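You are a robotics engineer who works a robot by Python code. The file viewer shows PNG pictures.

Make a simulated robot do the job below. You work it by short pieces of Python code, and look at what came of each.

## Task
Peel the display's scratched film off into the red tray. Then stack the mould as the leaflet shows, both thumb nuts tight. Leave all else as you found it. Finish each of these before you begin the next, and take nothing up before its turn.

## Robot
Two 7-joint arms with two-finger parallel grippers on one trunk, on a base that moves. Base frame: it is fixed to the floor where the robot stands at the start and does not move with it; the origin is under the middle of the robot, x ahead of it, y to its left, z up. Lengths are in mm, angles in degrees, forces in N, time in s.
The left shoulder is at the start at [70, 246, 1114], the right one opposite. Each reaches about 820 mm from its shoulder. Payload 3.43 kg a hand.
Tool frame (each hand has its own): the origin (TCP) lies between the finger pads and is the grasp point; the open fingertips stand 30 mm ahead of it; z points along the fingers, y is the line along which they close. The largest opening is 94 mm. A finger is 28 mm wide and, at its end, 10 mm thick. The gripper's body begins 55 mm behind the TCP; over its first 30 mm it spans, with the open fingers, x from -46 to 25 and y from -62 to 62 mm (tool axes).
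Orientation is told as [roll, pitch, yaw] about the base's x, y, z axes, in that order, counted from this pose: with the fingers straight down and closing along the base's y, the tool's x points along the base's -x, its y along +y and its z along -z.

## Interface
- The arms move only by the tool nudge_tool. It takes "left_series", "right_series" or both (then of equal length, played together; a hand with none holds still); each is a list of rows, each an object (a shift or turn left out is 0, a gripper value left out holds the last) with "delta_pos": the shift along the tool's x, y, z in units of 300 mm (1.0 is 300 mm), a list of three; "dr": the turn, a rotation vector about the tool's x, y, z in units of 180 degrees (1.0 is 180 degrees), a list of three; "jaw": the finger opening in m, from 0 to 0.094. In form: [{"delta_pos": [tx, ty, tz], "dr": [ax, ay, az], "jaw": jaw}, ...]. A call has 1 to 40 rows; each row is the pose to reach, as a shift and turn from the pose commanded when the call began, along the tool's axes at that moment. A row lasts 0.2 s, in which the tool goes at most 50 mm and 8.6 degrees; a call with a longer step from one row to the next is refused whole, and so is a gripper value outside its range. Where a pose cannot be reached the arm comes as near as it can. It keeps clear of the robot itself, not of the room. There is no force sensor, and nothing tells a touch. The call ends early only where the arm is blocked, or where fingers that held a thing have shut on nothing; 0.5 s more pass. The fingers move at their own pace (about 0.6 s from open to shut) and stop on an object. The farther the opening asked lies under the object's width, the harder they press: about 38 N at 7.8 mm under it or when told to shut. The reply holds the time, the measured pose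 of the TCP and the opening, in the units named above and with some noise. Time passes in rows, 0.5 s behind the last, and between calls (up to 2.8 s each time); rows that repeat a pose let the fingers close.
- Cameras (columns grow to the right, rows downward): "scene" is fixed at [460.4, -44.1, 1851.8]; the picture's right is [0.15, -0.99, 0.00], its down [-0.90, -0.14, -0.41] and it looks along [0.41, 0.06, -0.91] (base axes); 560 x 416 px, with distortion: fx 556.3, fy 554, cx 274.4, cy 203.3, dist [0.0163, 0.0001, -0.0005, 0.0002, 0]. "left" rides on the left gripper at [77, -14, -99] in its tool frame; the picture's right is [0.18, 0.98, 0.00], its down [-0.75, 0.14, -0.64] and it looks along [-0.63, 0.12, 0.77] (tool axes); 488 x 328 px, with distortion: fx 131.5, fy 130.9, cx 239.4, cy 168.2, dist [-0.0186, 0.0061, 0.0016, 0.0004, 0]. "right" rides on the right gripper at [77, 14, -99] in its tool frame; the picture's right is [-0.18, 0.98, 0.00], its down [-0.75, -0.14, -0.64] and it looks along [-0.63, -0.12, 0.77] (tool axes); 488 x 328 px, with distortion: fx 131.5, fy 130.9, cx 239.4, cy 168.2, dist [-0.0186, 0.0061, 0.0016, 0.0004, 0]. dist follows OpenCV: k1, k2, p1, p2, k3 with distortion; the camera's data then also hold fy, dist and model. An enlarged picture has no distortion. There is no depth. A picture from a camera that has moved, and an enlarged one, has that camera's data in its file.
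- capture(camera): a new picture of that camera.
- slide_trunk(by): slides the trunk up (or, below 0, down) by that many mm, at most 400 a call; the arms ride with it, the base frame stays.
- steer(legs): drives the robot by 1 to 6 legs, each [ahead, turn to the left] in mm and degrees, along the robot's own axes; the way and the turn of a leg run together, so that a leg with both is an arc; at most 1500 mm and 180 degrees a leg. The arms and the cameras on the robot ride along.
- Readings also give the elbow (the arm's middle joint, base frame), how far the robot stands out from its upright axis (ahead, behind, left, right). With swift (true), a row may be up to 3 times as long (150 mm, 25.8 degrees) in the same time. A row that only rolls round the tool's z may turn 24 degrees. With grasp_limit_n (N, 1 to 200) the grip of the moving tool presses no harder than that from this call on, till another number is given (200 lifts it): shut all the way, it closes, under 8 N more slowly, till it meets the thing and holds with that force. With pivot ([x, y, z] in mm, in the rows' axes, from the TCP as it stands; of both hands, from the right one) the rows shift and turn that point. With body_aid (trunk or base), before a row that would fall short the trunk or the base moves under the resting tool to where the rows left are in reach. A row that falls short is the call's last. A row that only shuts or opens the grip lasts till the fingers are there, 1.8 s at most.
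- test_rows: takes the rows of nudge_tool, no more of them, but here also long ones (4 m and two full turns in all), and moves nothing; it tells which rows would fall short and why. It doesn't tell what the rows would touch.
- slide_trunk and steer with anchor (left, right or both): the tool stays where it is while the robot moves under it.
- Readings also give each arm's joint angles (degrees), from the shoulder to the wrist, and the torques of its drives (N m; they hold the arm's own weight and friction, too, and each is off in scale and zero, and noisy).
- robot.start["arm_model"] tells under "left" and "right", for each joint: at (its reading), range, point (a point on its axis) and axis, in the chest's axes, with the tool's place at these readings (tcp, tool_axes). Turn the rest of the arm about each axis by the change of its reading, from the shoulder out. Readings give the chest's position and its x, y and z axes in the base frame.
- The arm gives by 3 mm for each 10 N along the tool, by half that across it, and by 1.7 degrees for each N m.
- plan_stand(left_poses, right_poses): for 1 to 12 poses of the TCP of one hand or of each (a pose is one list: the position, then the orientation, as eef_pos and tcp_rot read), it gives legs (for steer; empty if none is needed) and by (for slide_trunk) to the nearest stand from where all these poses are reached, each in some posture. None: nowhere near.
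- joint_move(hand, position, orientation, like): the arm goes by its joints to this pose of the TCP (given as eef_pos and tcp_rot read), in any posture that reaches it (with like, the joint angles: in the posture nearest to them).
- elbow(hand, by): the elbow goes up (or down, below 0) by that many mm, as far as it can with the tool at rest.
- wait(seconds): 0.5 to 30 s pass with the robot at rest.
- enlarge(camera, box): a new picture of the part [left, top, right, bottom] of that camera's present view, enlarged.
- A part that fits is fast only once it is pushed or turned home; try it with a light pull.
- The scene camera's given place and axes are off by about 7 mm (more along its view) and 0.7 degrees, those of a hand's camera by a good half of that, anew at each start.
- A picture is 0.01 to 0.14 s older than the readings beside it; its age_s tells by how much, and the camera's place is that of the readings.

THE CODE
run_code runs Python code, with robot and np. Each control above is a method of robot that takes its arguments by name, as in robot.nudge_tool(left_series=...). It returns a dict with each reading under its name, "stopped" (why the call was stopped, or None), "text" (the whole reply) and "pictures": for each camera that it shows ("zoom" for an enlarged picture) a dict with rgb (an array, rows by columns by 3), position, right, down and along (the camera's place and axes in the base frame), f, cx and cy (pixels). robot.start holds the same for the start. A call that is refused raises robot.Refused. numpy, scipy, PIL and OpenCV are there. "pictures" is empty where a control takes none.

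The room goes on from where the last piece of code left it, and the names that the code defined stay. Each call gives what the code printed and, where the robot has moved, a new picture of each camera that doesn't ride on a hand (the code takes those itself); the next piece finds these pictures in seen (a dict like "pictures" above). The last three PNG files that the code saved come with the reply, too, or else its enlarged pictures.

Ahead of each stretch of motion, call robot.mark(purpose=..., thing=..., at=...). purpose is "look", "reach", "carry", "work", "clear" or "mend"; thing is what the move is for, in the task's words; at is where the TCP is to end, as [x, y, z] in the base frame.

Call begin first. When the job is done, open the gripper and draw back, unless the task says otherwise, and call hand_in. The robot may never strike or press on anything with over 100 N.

Request:
begin()

```text
The code runs in /workdir/runs/start0.
time: 0.0
left_eef_pos: [505.2, 301.2, 1131.8]
left_tcp_rot: [0.0, 0.0, 0.0]
left_gripper_width: 94.0
left_joint angles: [163.9, -0.9, -9.4, 90.1, 29.4, -88.3, 16.1]
left_joint torques: [14.44, -0.15, -0.85, -11.42, -0.01, -0.05, -0.01]
left_elbow: [179.0, 247.1, 1381.8]
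right_eef_pos: [551.2, -38.8, 1132.4]
right_tcp_rot: [-0.1, 0.0, -0.1]
right_gripper_width: 93.8
right_joint angles: [133.8, 5.6, 54.3, 62.6, 106.4, 108.7, -172.4]
right_joint torques: [16.41, 3.33, 4.78, -5.26, 0.0, 0.03, 0.01]
right_elbow: [288.9, -252.1, 1303.5]
trunk travel left (down, up): [-694.0, 146.0]
robot x, y, heading: [-3.2, -1.4, -0.2]
stands out: [604.0, 272.0, 363.0, 330.0]
chest position: [-0.4, -0.6, 1114.5]
chest axes: [[1.0, 0.0, -0.0002], [0.0, 1.0, -0.0001], [0.0002, 0.0001, 1.0]]
at 0 s; pictures: scene
```

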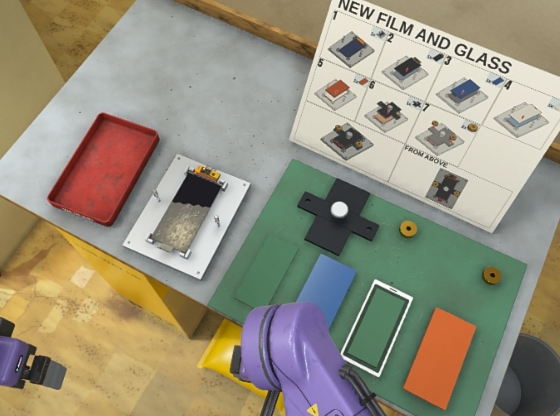

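```python
print(robot.start.keys())
for k,v in robot.start.items():
    if k not in('pictures',): print(k, v)
p=robot.start['pictures']['scene']
print({k:v for k,v in p.items() if k!='rgb'})
r1=robot.enlarge(camera='scene',box=[290,0,560,235])
r2=robot.enlarge(camera='scene',box=[310,10,440,110])
r3=robot.enlarge(camera='scene',box=[430,50,560,150])
print({k:(v if k!='rgb' else v.shape) for k,v in r1['pictures']['zoom'].items()})
```

```text
dict_keys(['stopped', 'text', 'time', 'left_eef_pos', 'left_tcp_rot', 'left_gripper_width', 'left_joint angles', 'left_joint torques', 'left_elbow', 'right_eef_pos', 'right_tcp_rot', 'right_gripper_width', 'right_joint angles', 'right_joint torques', 'right_elbow', 'trunk travel left (down, up)', 'robot x, y, heading', 'stands out', 'chest position', 'chest axes', 'pictures', 'arm_model'])
stopped None
text time: 0.0
left_eef_pos: [505.2, 301.2, 1131.8]
left_tcp_rot: [0.0, 0.0, 0.0]
left_gripper_width: 94.0
left_joint angles: [163.9, -0.9, -9.4, 90.1, 29.4, -88.3, 16.1]
left_joint torques: [14.44, -0.15, -0.85, -11.42, -0.01, -0.05, -0.01]
left_elbow: [179.0, 247.1, 1381.8]
right_eef_pos: [551.2, -38.8, 1132.4]
right_tcp_rot: [-0.1, 0.0, -0.1]
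right_gripper_width: 93.8
right_joint angles: [133.8, 5.6, 54.3, 62.6, 106.4, 108.7, -172.4]
right_joint torques: [16.41, 3.33, 4.78, -5.26, 0.0, 0.03, 0.01]
right_elbow: [288.9, -252.1, 1303.5]
trunk travel left (down, up): [-694.0, 146.0]
robot x, y, heading: [-3.2, -1.4, -0.2]
stands out: [604.0, 272.0, 363.0, 330.0]
chest position: [-0.4, -0.6, 1114.5]
chest axes: [[1.0, 0.0, -0.0002], [0.0, 1.0, -0.0001], [0.0002, 0.0001, 1.0]]
time 0.0
left_eef_pos [505.2, 301.2, 1131.8]
left_tcp_rot [0.0, 0.0, 0.0]
left_gripper_width 94.0
left_joint angles [163.9, -0.9, -9.4, 90.1, 29.4, -88.3, 16.1]
left_joint torques [14.44, -0.15, -0.85, -11.42, -0.01, -0.05, -0.01]
left_elbow [179.0, 247.1, 1381.8]
right_eef_pos [551.2, -38.8, 1132.4]
right_tcp_rot [-0.1, 0.0, -0.1]
right_gripper_width 93.8
right_joint angles [133.8, 5.6, 54.3, 62.6, 106.4, 108.7, -172.4]
right_joint torques [16.41, 3.33, 4.78, -5.26, 0.0, 0.03, 0.01]
right_elbow [288.9, -252.1, 1303.5]
trunk travel left (down, up) [-694.0, 146.0]
robot x, y, heading [-3.2, -1.4, -0.2]
stands out [604.0, 272.0, 363.0, 330.0]
chest position [-0.4, -0.6, 1114.5]
chest axes [[1.0, 0.0, -0.0002], [0.0, 1.0, -0.0001], [0.0002, 0.0001, 1.0]]
arm_model {'left': {'at': [163.89, -0.89, -9.38, 90.09, 29.45, -88.26, 16.13], 'range': [[-66.0, 170.0], [-23.0, 147.0], [-147.0, 147.0], [2.0, 144.0], [-164.0, 164.0], [-164.0, 164.0], [-172.0, 172.0]], 'point': [[69.8, 177.0, 0.1], [69.8, 246.2, 0.1], [93.9, 244.9, 83.5], [178.3, 246.5, 270.2], [288.0, 263.5, 269.5], [503.7, 300.6, 207.5], [503.7, 300.6, 152.5]], 'axis': [[0.0, -1.0, -0.0001], [-0.9608, 0.0, 0.2773], [-0.2773, 0.0155, -0.9607], [-0.1523, 0.9865, 0.0599], [-0.9482, -0.163, 0.2726], [-0.2407, -0.8319, 0.5], [-0.0003, -0.0002, 1.0]], 'slides': [False, False, False, False, False,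 False, False], 'tcp': [503.7, 300.6, 17.5], 'tool_axes': [[-1.0, 0.0001, -0.0003], [0.0001, 1.0, 0.0002], [0.0003, 0.0002, -1.0]]}, 'right': {'at': [133.76, 5.56, 54.32, 62.65, 106.41, 108.68, -172.43], 'range': [[-66.0, 170.0], [-23.0, 147.0], [-147.0, 147.0], [2.0, 144.0], [-164.0, 164.0], [-164.0, 164.0], [-172.0, 172.0]], 'point': [[69.8, -177.1, 0.1], [69.8, -246.4, 0.1], [132.3, -254.8, 59.9], [291.6, -250.4, 188.5], [383.3, -191.9, 210.7], [551.4, -38.7, 208.6], [551.4, -38.6, 153.6]], 'axis': [[0.0, -1.0, -0.0001], [0.6918, 0.0, -0.7221], [0.7187, -0.0969, 0.6885], [-0.5212, 0.5804, 0.6257], [0.739, 0.6736, -0.0093], [-0.1125, 0.859, -0.4996], [0.0002, 0.0007, -1.0]], 'slides': [False, False, False, False, False, False, False], 'tcp': [551.4, -38.5, 18.6], 'tool_axes': [[-1.0, 0.0017, -0.0002], [0.0017, 1.0, 0.0007], [0.0002, 0.0007, -1.0]]}}
{'position': array([ 460.4,  -44.1, 1851.8]), 'right': array([ 0.1535, -0.9881,  0.    ]), 'down': array([-0.901 , -0.14  , -0.4105]), 'along': array([ 0.4056,  0.063 , -0.9119]), 'f': 556.3, 'cx': 274.4, 'cy': 203.3, 'fy': 554.0, 'dist': array([ 0.0163,  0.0001, -0.0005,  0.0002,  0.    ]), 'model': 'radial', 'age_s': 0.041}
{'position': array([ 460.4,  -44.1, 1851.8]), 'right': array([ 0.1535, -0.9881,  0.    ]), 'down': array([-0.901 , -0.14  , -0.4105]), 'along': array([ 0.4056,  0.063 , -0.9119]), 'f': 977.3, 'cx': 47.2, 'cy': 357.6, 'age_s': 0.041, 'rgb': (414, 560, 3)}
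at 0 s; pictures: 002_zoom.png, 003_zoom.png, 004_zoom.png
```

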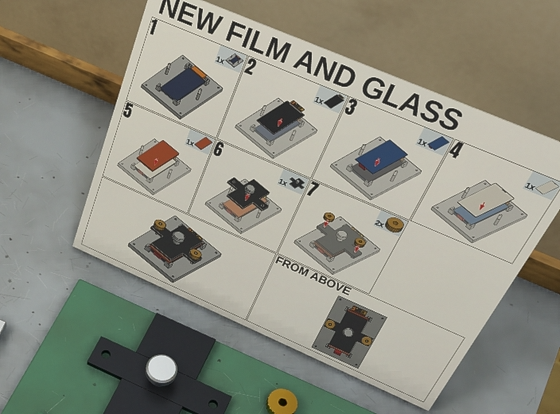

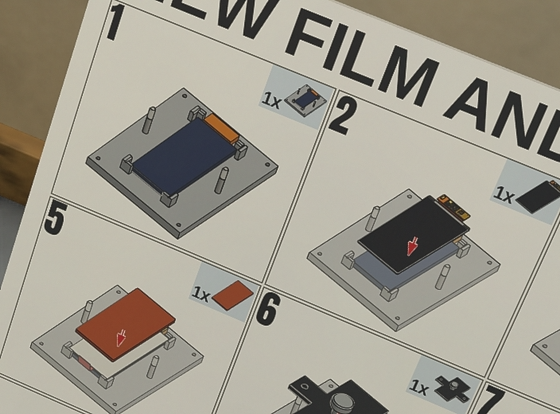

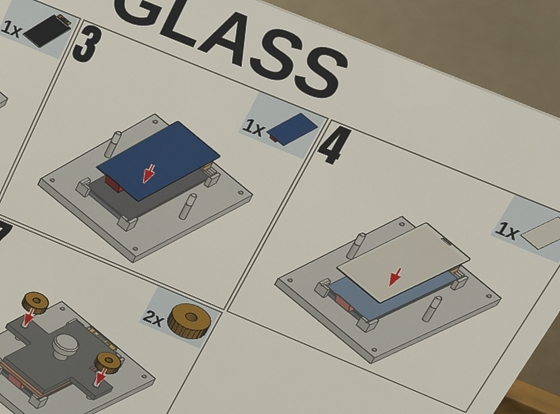

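```python
r1=robot.enlarge(camera='scene',box=[305,70,415,160])
r2=robot.enlarge(camera='scene',box=[400,110,500,215])
r3=robot.enlarge(camera='scene',box=[430,70,510,120])
```

```text
at 0 s; pictures: 005_zoom.png, 006_zoom.png, 007_zoom.png
```

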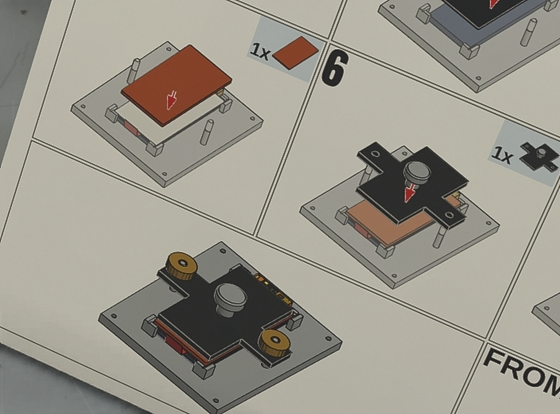

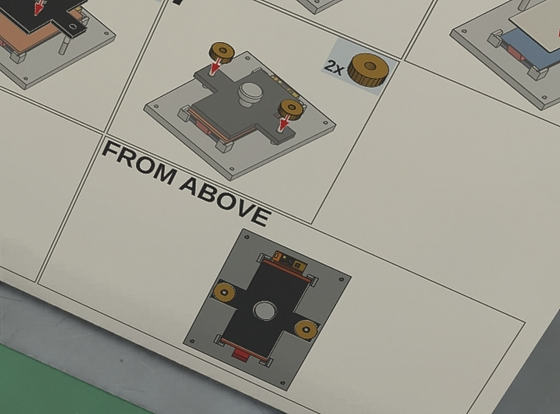

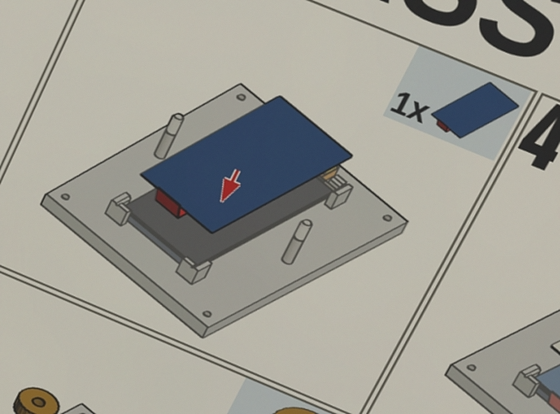

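```python
r1=robot.enlarge(camera='scene',box=[110,145,270,285])
r2=robot.enlarge(camera='scene',box=[220,165,420,335])
r3=robot.enlarge(camera='scene',box=[330,200,530,416])
```

```text
at 0 s; pictures: 008_zoom.png, 009_zoom.png, 010_zoom.png
```

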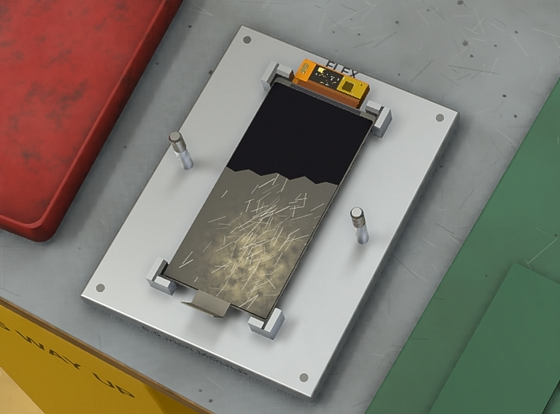

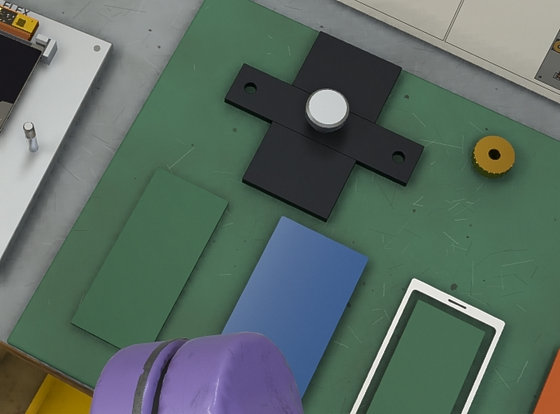

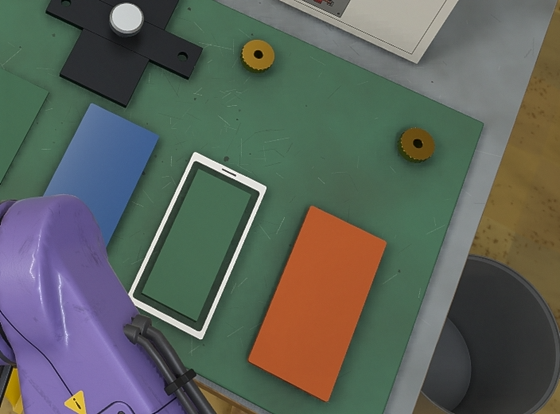

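```python
from PIL import Image
import cv2
def save(rgb,name,scale=1):
    im=Image.fromarray(np.asarray(rgb).astype('uint8'))
    if scale!=1: im=im.resize((int(im.width*scale),int(im.height*scale)),Image.LANCZOS)
    im.save(name)
def zoom(cam,box,name=None,scale=2):
    r=robot.enlarge(camera=cam,box=box)['pictures']['zoom']
    if name: save(r['rgb'],name,scale)
    return r
z1=zoom('scene',[135,205,215,265],'a.png')
z2=zoom('scene',[165,150,245,210],'b.png')
z3=zoom('scene',[490,95,560,147],'c.png')
```

```text
at 0 s; pictures: a.png, b.png, c.png
```

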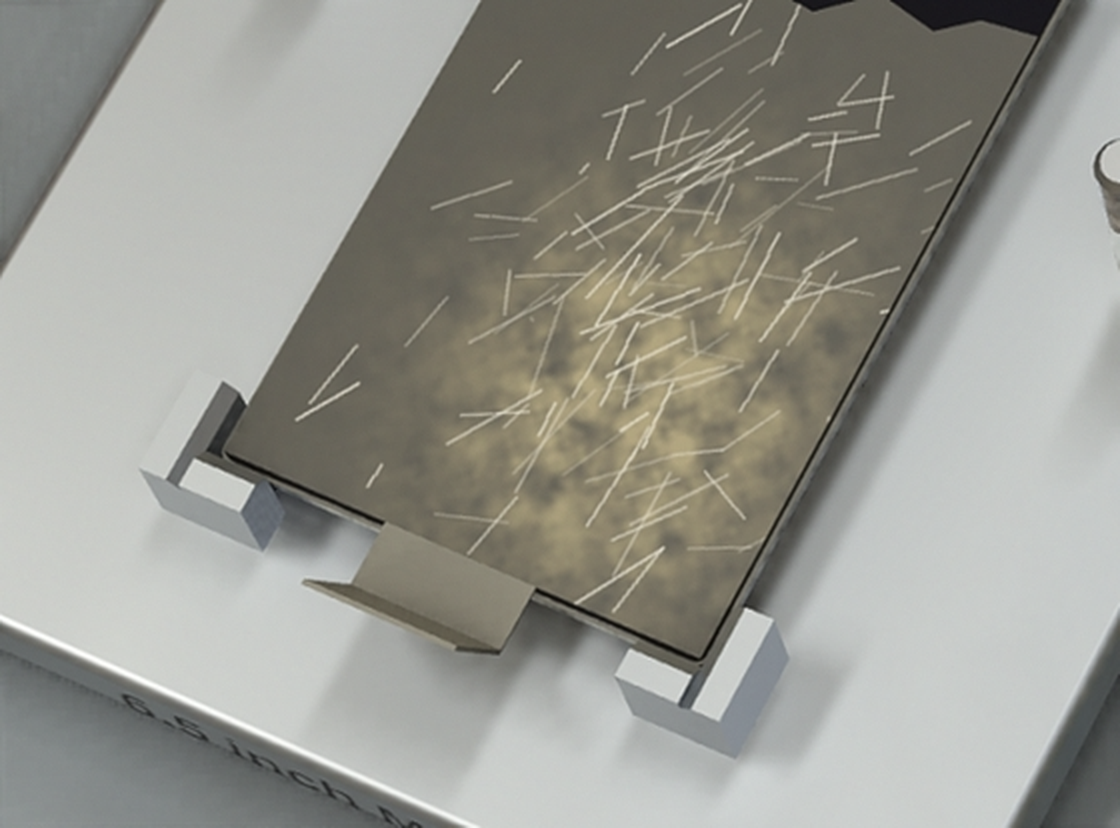

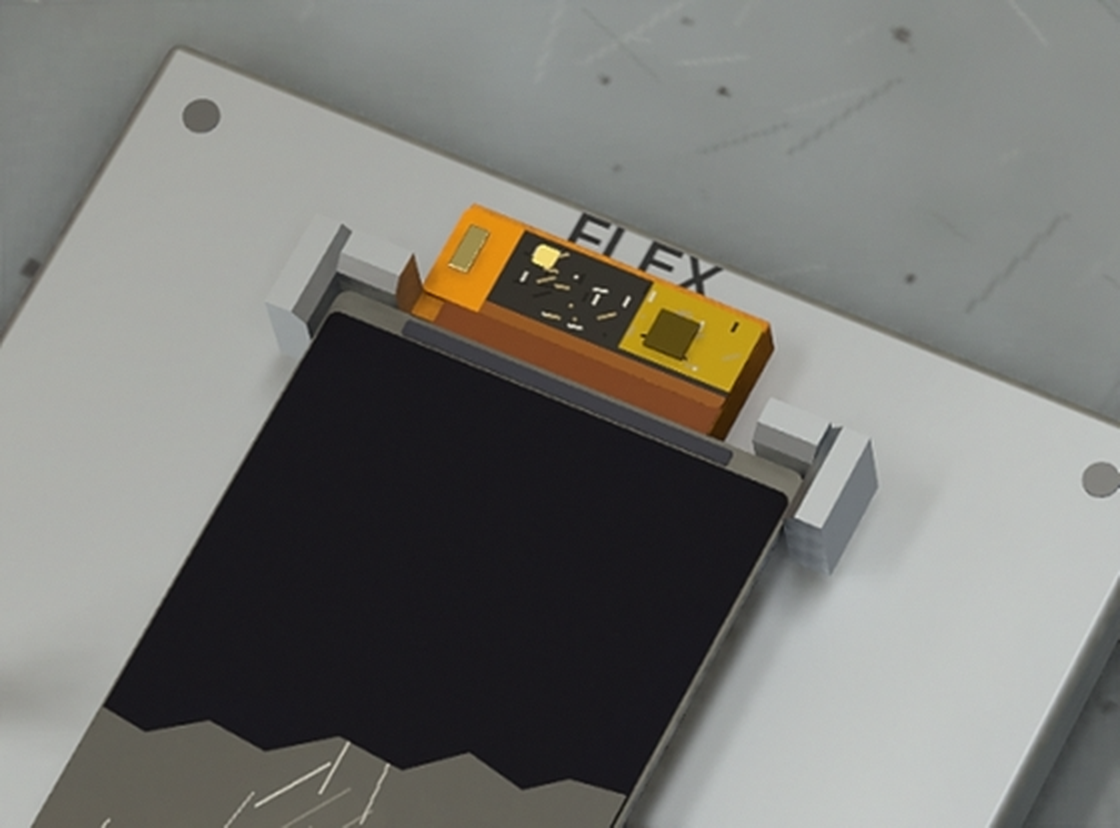

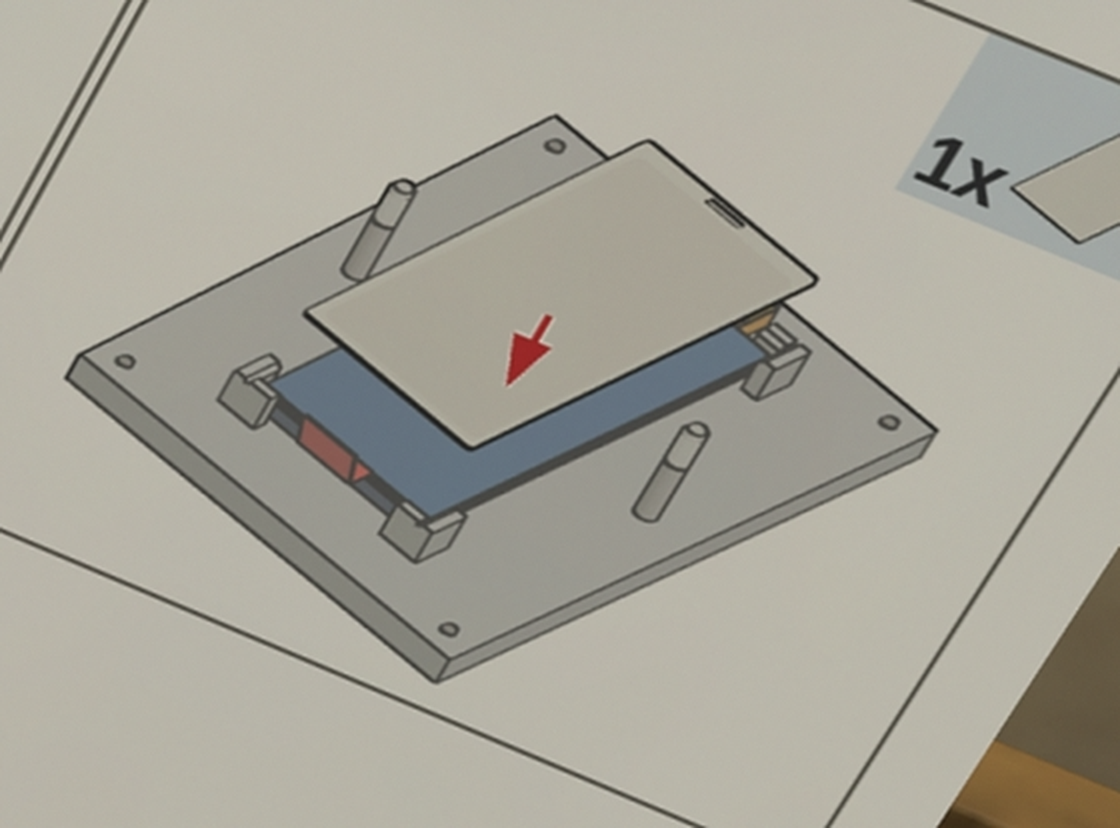

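```python
L0=robot.capture(camera='left')['pictures']['left']
R0=robot.capture(camera='right')['pictures']['right']
save(L0['rgb'],'a.png',2);save(R0['rgb'],'b.png',2)
S0=robot.capture(camera='scene')['pictures']['scene']
save(S0['rgb'],'c.png',2)
for p in (L0,R0): print({k:v for k,v in p.items() if k!='rgb'})
```

```text
{'position': array([ 427.1,  286. , 1232.1]), 'right': array([-1.842e-01,  9.829e-01, -4.000e-04]), 'down': array([0.7531, 0.1415, 0.6425]), 'along': array([ 0.6316,  0.118 , -0.7663]), 'f': 131.5, 'cx': 239.4, 'cy': 168.2, 'fy': 130.9, 'dist': array([-0.0186,  0.0061,  0.0016,  0.0004,  0.    ]), 'model': 'radial', 'age_s': 0.029}
{'position': array([ 473.8,  -25.9, 1231.7]), 'right': array([ 1.855e-01,  9.827e-01, -3.000e-04]), 'down': array([ 0.7538, -0.1421,  0.6415]), 'along': array([ 0.6303, -0.1192, -0.7672]), 'f': 131.5, 'cx': 239.4, 'cy': 168.2, 'fy': 130.9, 'dist': array([-0.0186,  0.0061,  0.0016,  0.0004,  0.    ]), 'model': 'radial', 'age_s': 0.043}
at 0 s; pictures: a.png, b.png, c.png
```

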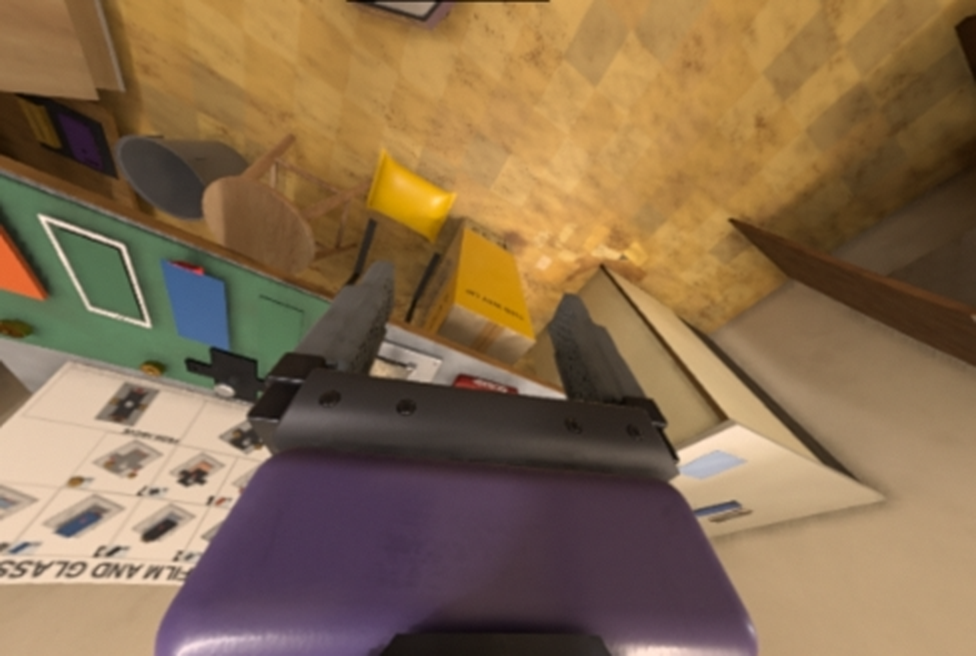

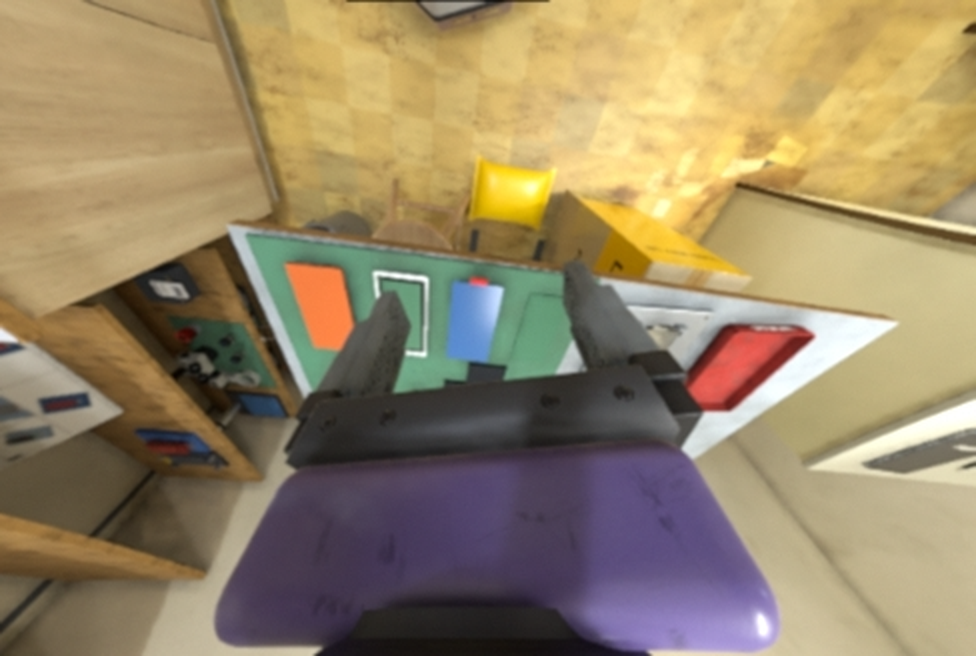

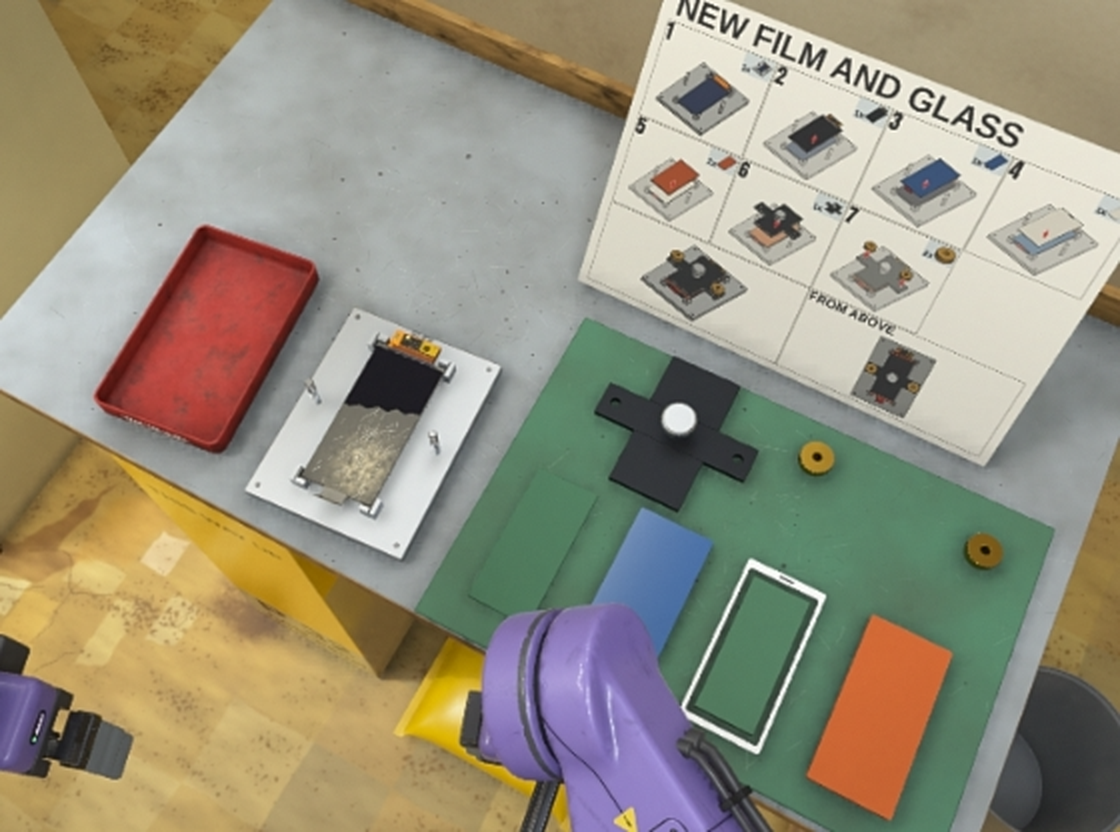

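```python
zr1=zoom('right',[135,110,265,200],'a.png')
zr2=zoom('right',[295,135,415,215],'b.png')
zl1=zoom('left',[10,100,150,205],'c.png')
for z in (zr1,zr2,zl1): print({k:(v if k!='rgb' else v.shape) for k,v in z.items()})
```

```text
{'position': array([ 473.8,  -25.9, 1231.7]), 'right': array([ 1.855e-01,  9.827e-01, -3.000e-04]), 'down': array([ 0.7538, -0.1421,  0.6415]), 'along': array([ 0.6303, -0.1192, -0.7672]), 'f': 470.5, 'cx': 387.4, 'cy': 212.4, 'age_s': 0.043, 'rgb': (327, 488, 3)}
{'position': array([ 473.8,  -25.9, 1231.7]), 'right': array([ 1.855e-01,  9.827e-01, -3.000e-04]), 'down': array([ 0.7538, -0.1421,  0.6415]), 'along': array([ 0.6303, -0.1192, -0.7672]), 'f': 525.9, 'cx': -223.2, 'cy': 137.5, 'age_s': 0.043, 'rgb': (327, 488, 3)}
{'position': array([ 427.1,  286. , 1232.1]), 'right': array([-1.842e-01,  9.829e-01, -4.000e-04]), 'down': array([0.7531, 0.1415, 0.6425]), 'along': array([ 0.6316,  0.118 , -0.7663]), 'f': 401.6, 'cx': 732.5, 'cy': 213.8, 'age_s': 0.029, 'rgb': (327, 488, 3)}
at 0 s; pictures: a.png, b.png, c.png
```

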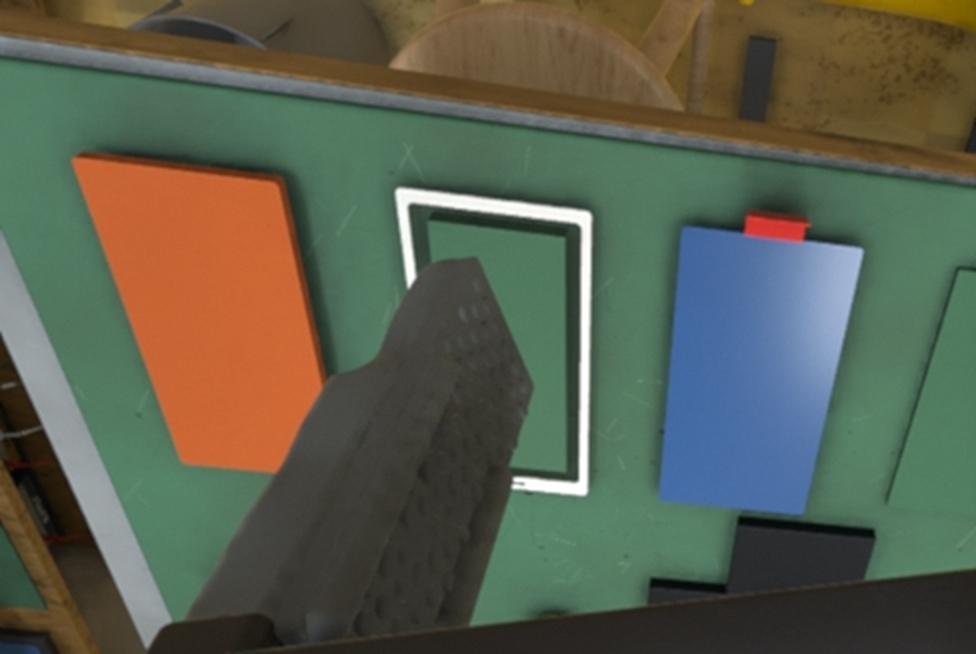

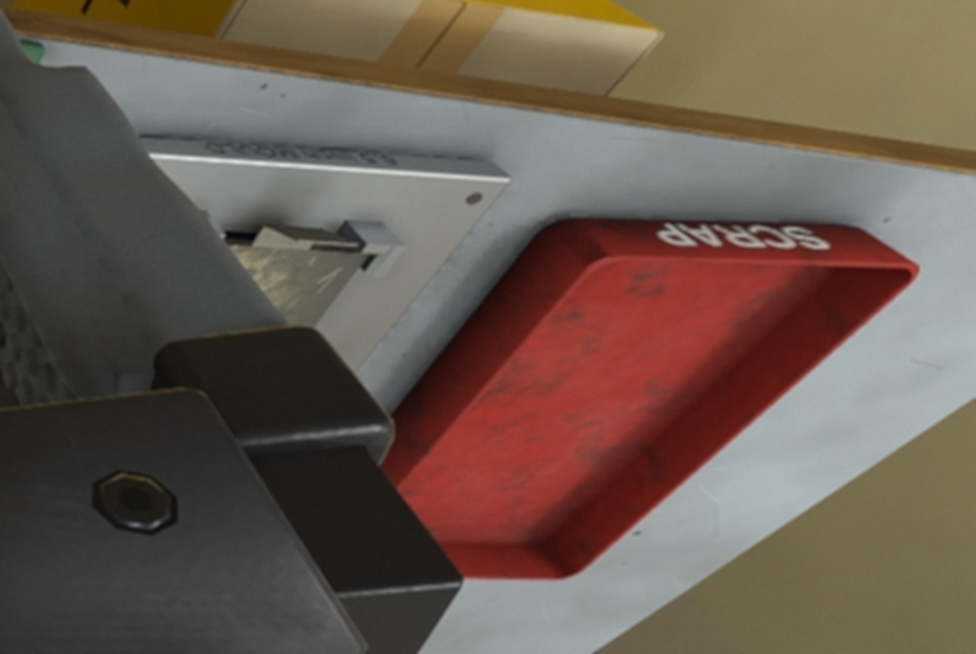

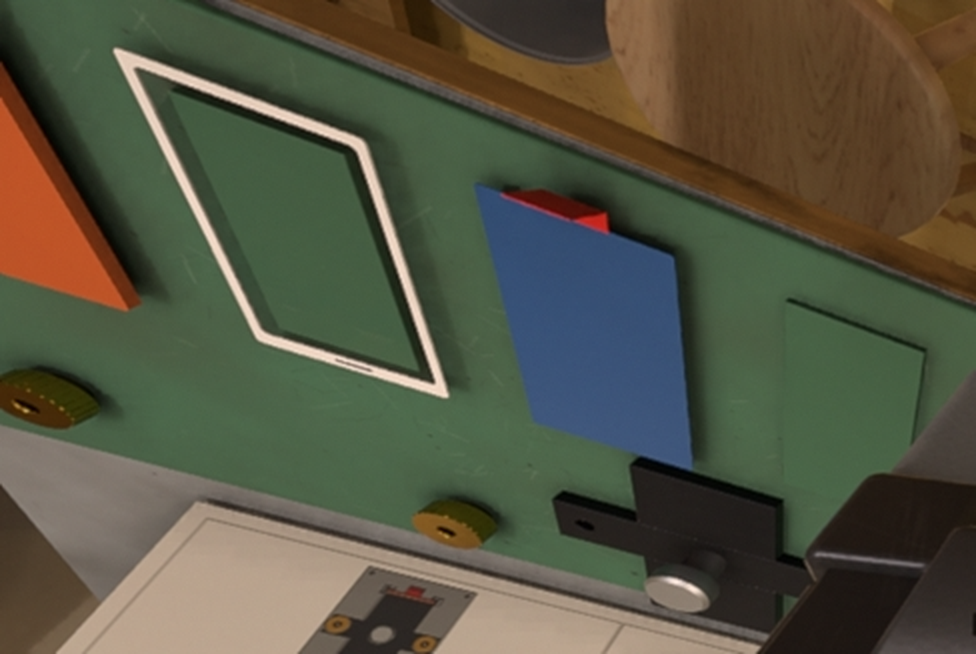

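```python
def ray(p,u,v,scale=1):
    # u,v in the picture as saved with 'scale'
    u=(u+0.5)/scale-0.5; v=(v+0.5)/scale-0.5
    fx=p['f']; fy=p.get('fy',fx)
    if 'dist' in p:
        K=np.array([[fx,0,p['cx']],[0,fy,p['cy']],[0,0,1.]])
        x,y=cv2.undistortPointsIter(np.array([[[u,v]]],float),K,np.array(p['dist'],float),None,None,(3,100,1e-9))[0,0]
    else:
        x=(u-p['cx'])/fx; y=(v-p['cy'])/fy
    d=x*np.array(p['right'])+y*np.array(p['down'])+np.array(p['along'])
    return np.array(p['position'],float), d/np.linalg.norm(d)
def onz(p,u,v,z,scale=2):
    o,d=ray(p,u,v,scale); return o+d*(z-o[2])/d[2]
def tri(*obs):
    A=np.zeros((3,3));b=np.zeros(3);rs=[]
    for p,u,v in obs:
        o,d=ray(p,u,v,2);M=np.eye(3)-np.outer(d,d);A+=M;b+=M@o;rs.append((o,M))
    X=np.linalg.solve(A,b)
    return X.round(1),[round(float(np.linalg.norm(M@(X-o))),1) for o,M in rs]
np.set_printoptions(suppress=True,precision=2,linewidth=160)
zs1=zoom('scene',[325,265,485,415],'a.png')
zs2=zoom('scene',[285,165,435,280],'b.png')
zs3=zoom('scene',[105,145,275,285],'c.png')
```

```text
at 0 s; pictures: a.png, b.png, c.png
```

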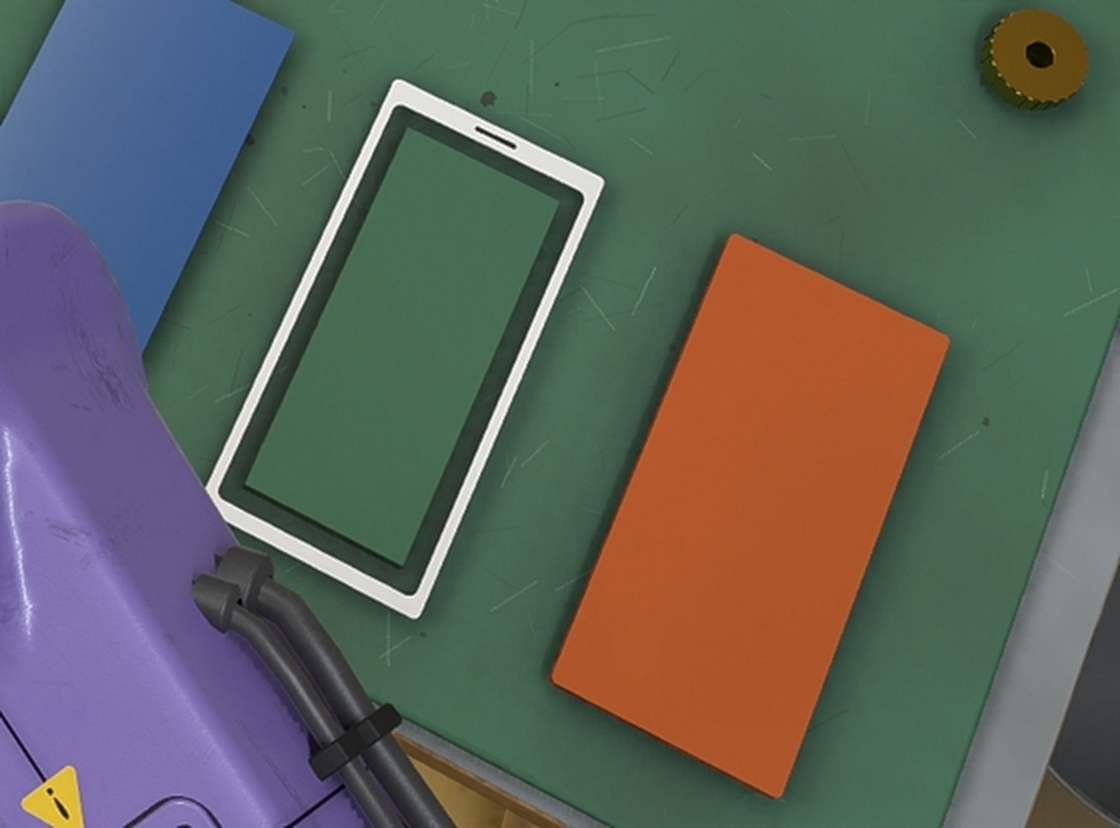

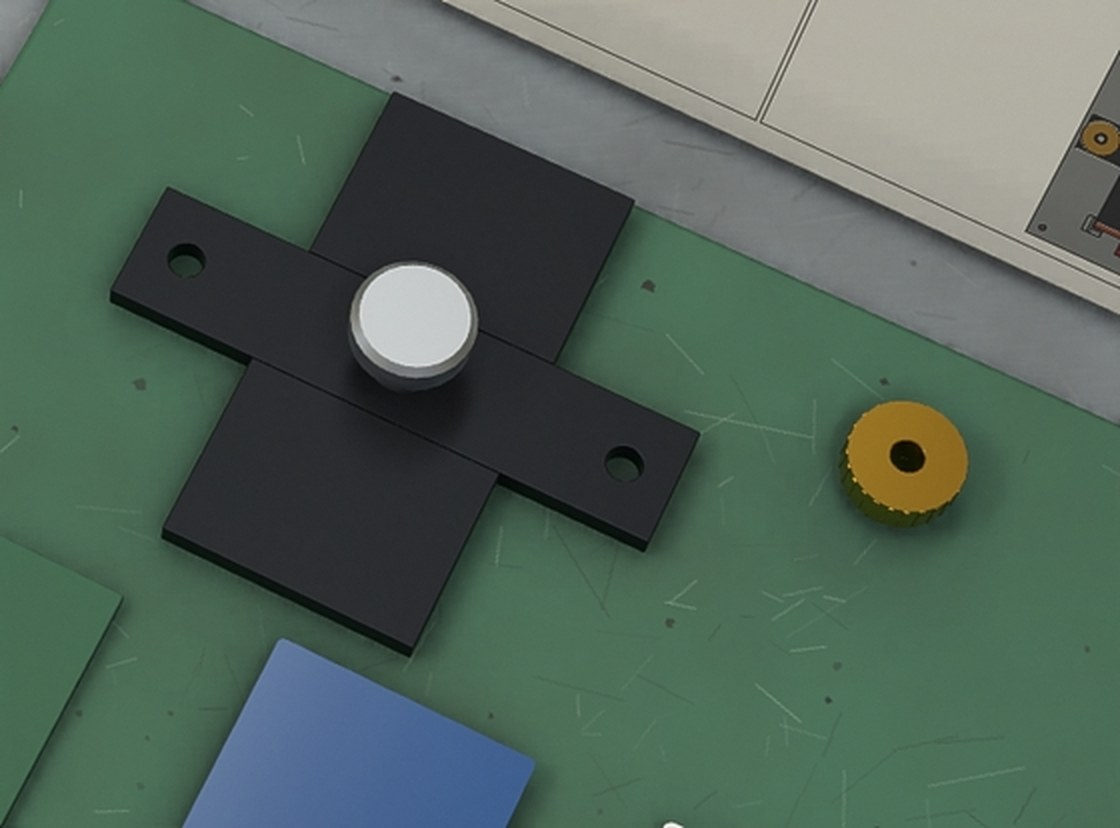

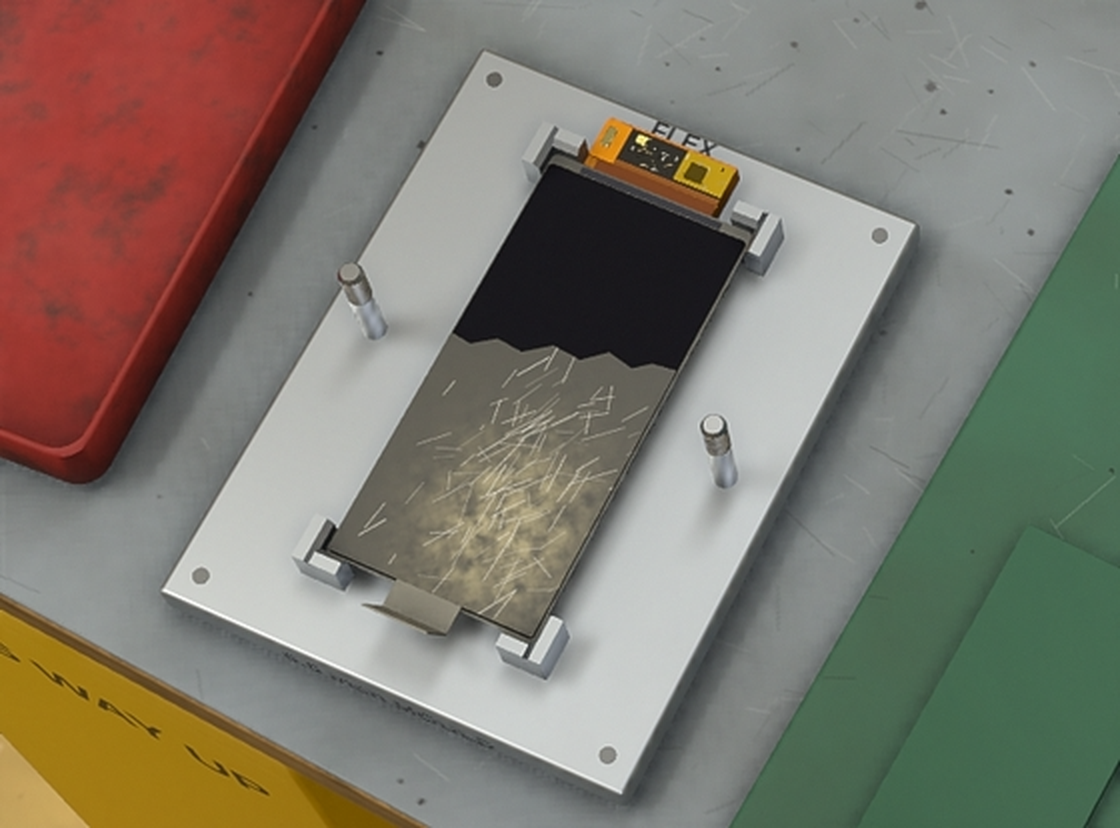

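```python
print('glass far-left',tri((zs1,395,77),(zr1,588,496),(zl1,449,398)))
print('glass far-right',tri((zs1,606,179),(zl1,257,340)))
print('glass near-right',tri((zs1,418,621),(zr1,395,187),(zl1,113,47)))
print('glass near-left',tri((zr1,593,211),(zl1,364,139)))
print('orange nl',tri((zs1,550,681),(zr1,281,180)))
print('orange nr',tri((zs1,780,800),(zr1,72,156)))
print('orange fr',tri((zs1,951,338),(zr1,180,464)))
print('orange fl',tri((zs1,732,231),(zl1,129,311)))
print('blue fl',tri((zs2,281,637),(zr1,805,514),(zl1,692,468)))
print('blue fr',tri((zs2,537,762),(zr1,659,500),(zl1,533,421)))
print('blue nl',tri((zr1,864,248),(zl1,675,257)))
print('blue nr',tri((zr1,682,226),(zl1,475,183)))
print('nut1',tri((zs2,907,456),(zl1,446,531)))
print('nut2',tri((zs1,1039,54),(zl1,26,406)))
print('knob',tri((zs2,415,316),(zl1,677,593)))
print('hole r',tri((zs2,624,464),(zl1,584,525)))
print('mould dot nl',tri((zs3,201,575),(zr2,474,199)))
print('mould corner nl',tri((zs3,162,592),(zr2,510,180)))
```

```text
glass far-left (array([ 763.9, -172.5,  911.5]), [2.6, 1.5, 2.1])
glass far-right (array([ 741.2, -241.4,  911.9]), [2.2, 2.2])
glass near-right (array([ 599.4, -192.8,  912.1]), [2.6, 1.5, 2.2])
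glass near-left (array([ 621.7, -122.3,  914.1]), [0.8, 0.8])
orange nl (array([ 588.5, -233.7,  908.5]), [1.9, 1.9])
orange nr (array([ 565.5, -301.3,  910.2]), [1.7, 1.7])
orange fr (array([ 706.5, -347.9,  913.1]), [1.5, 1.5])
orange fl (array([ 729.5, -279.9,  916.1]), [2.1, 2.1])
blue fl (array([795.7, -73.8, 910.6]), [2.7, 1.7, 1.7])
blue fr (array([ 773.6, -140.2,  910.8]), [2.5, 1.3, 2.2])
blue nl (array([657.3, -25.7, 911.8]), [1.1, 1.1])
blue nr (array([635. , -91.8, 912.2]), [1.1, 1.1])
nut1 (array([ 865.8, -224.6,  918.4]), [2.5, 2.5])
nut2 (array([ 800.7, -372.9,  918.9]), [2.4, 2.4])
knob (array([876.8, -97. , 935.6]), [2.2, 2.2])
hole r (array([ 855.9, -155.1,  910.7]), [2.6, 2.6])
mould dot nl (array([761.3, 266.2, 914.7]), [0.2, 0.2])
mould corner nl (array([754.3, 276.3, 914.5]), [0.0, 0.0])
at 0 s; pictures: none, as the robot has not moved
```

```python
for n,(u,v) in dict(fl=(494,79),fr=(880,235),nl=(201,575),nr=(607,755)).items(): print('dot',n,onz(zs3,u,v,913))
for n,(u,v) in dict(l=(376,331),r=(726,480)).items(): print('stud base',n,onz(zs3,u,v,913))
for z in (940,945,950,955):
  for n,(u,v) in dict(l=(349,272),r=(714,424)).items(): print('stud top',n,onz(zs3,u,v,z))
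print('table edge')
for u,v in [(0,390),(200,497),(415,612),(745,795)]: print(onz(S0,u,v,900))
print('tray',[onz(S0,u,v,930) for u,v in [(200,222),(322,265),(222,447),(92,397)]])
print('floor things')
for u,v in [(477,157),(556,170),(570,191)]: print(onz(R0,u,v,0))
print(tri((R0,477,157),(L0,385,152)),tri((R0,556,170),(L0,455,195)),tri((R0,570,191),(L0,465,218)),tri((R0,395,180),(L0,292,137)))
print('base front',onz(R0,445,22,0),onz(L0,432,25,0),tri((R0,445,22),(L0,432,25)))
zr3=zoom('right',[130,0,330,135],'a.png')
zl3=zoom('left',[40,0,280,160],'b.png')
```

```text
dot fl [943.79 216.78 913.  ]
dot fr [907.32  82.39 913.  ]
dot nl [761.97 266.59 913.  ]
dot nr [725.19 132.44 913.  ]
stud base l [849.8  233.33 913.  ]
stud base r [817.12 114.58 913.  ]
stud top l [856.81 238.34 940.  ]
stud top r [824.18 117.14 940.  ]
stud top l [854.64 236.79 945.  ]
stud top r [822.19 116.26 945.  ]
stud top l [852.47 235.24 950.  ]
stud top r [820.19 115.38 950.  ]
stud top l [850.29 233.69 955.  ]
stud top r [818.2  114.49 955.  ]
table edge
[821.76 535.18 900.  ]
[746.83 319.85 900.  ]
[672.9  106.54 900.  ]
[ 566.58 -187.77  900.  ]
tray [array([1015.18,  388.58,  930.  ]), array([985.69, 259.06, 930.  ]), array([786.73, 302.35, 930.  ]), array([816.43, 432.3 , 930.  ])]
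floor things
[580.36 -55.7    0.  ]
[681.44 246.95   0.  ]
[769.16 304.21   0.  ]
(array([583.2, -55. ,   5. ]), [3.4, 3.4]) (array([672.4, 232.6,  66.8]), [2.2, 2.2]) (array([752.8, 285.4,  70.5]), [0.5, 0.5]) (array([ 598.1, -399.8,    0.1]), [3.4, 3.4])
base front [220.41 -86.04   0.  ] [227.84  99.12   0.  ] (array([  -50. ,  -143.5, -1492.7]), [39.0, 39.0])
at 0 s; pictures: a.png, b.png
```

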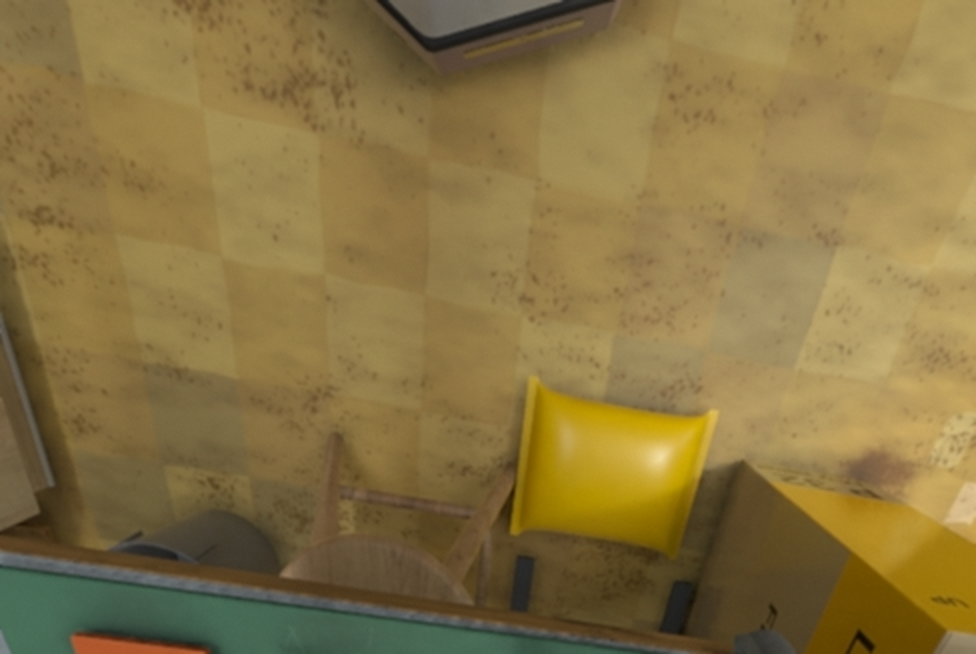

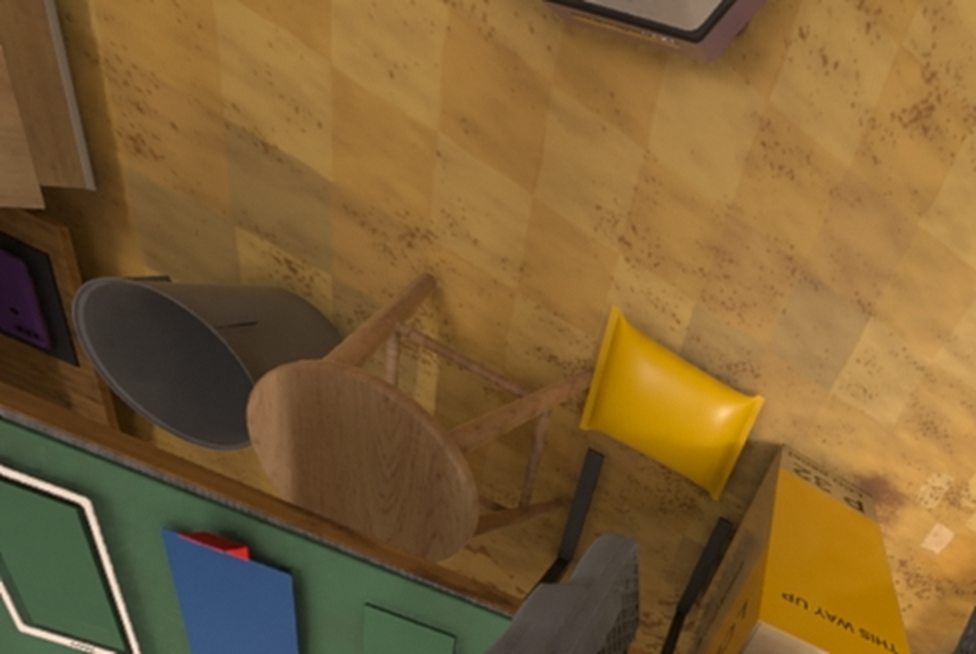

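```python
rs=[robot.capture(camera='right') for i in range(8)]
print(rs[0].keys())
for r in rs:
    p=r['pictures']['right']
    print(r.get('time'),r.get('right_eef_pos'),r.get('right_tcp_rot'),p['position'],np.round(p['along'],4).tolist())
print(rs[0]['text'])
for u,v in [(603,264),(728,218),(712,335)]: print('L',onz(L0,u,v,0))
for u,v in [(738,184),(278,215)]: print('R',onz(R0,u,v,0))
print(tri((L0,603,264),(R0,738,184)))
zl4=zoom('left',[270,60,488,300],'a.png')
zs4=zoom('scene',[0,300,100,400],'b.png')
zs5=zoom('scene',[215,285,400,416],'c.png')
```

```text
dict_keys(['stopped', 'text', 'taken', 'pictures'])
None None None [ 473.8  -25.9 1231.7] [0.6303, -0.1192, -0.7672]
None None None [ 473.8  -25.9 1231.7] [0.6303, -0.1192, -0.7672]
None None None [ 473.8  -25.9 1231.7] [0.6303, -0.1192, -0.7672]
None None None [ 473.8  -25.9 1231.7] [0.6303, -0.1192, -0.7672]
None None None [ 473.8  -25.9 1231.7] [0.6303, -0.1192, -0.7672]
None None None [ 473.8  -25.9 1231.7] [0.6303, -0.1192, -0.7672]
None None None [ 473.8  -25.9 1231.7] [0.6303, -0.1192, -0.7672]
None None None [ 473.8  -25.9 1231.7] [0.6303, -0.1192, -0.7672]
taken
L [860.81 992.8    0.  ]
L [ 550.77 1438.1     0.  ]
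L [1161.85 1873.84    0.  ]
R [866.91 988.23   0.  ]
R [ 622.9  -963.12    0.  ]
(array([ 872.7, 1008.7,  -26.2]), [2.5, 2.5])
at 0 s; pictures: a.png, b.png, c.png
```

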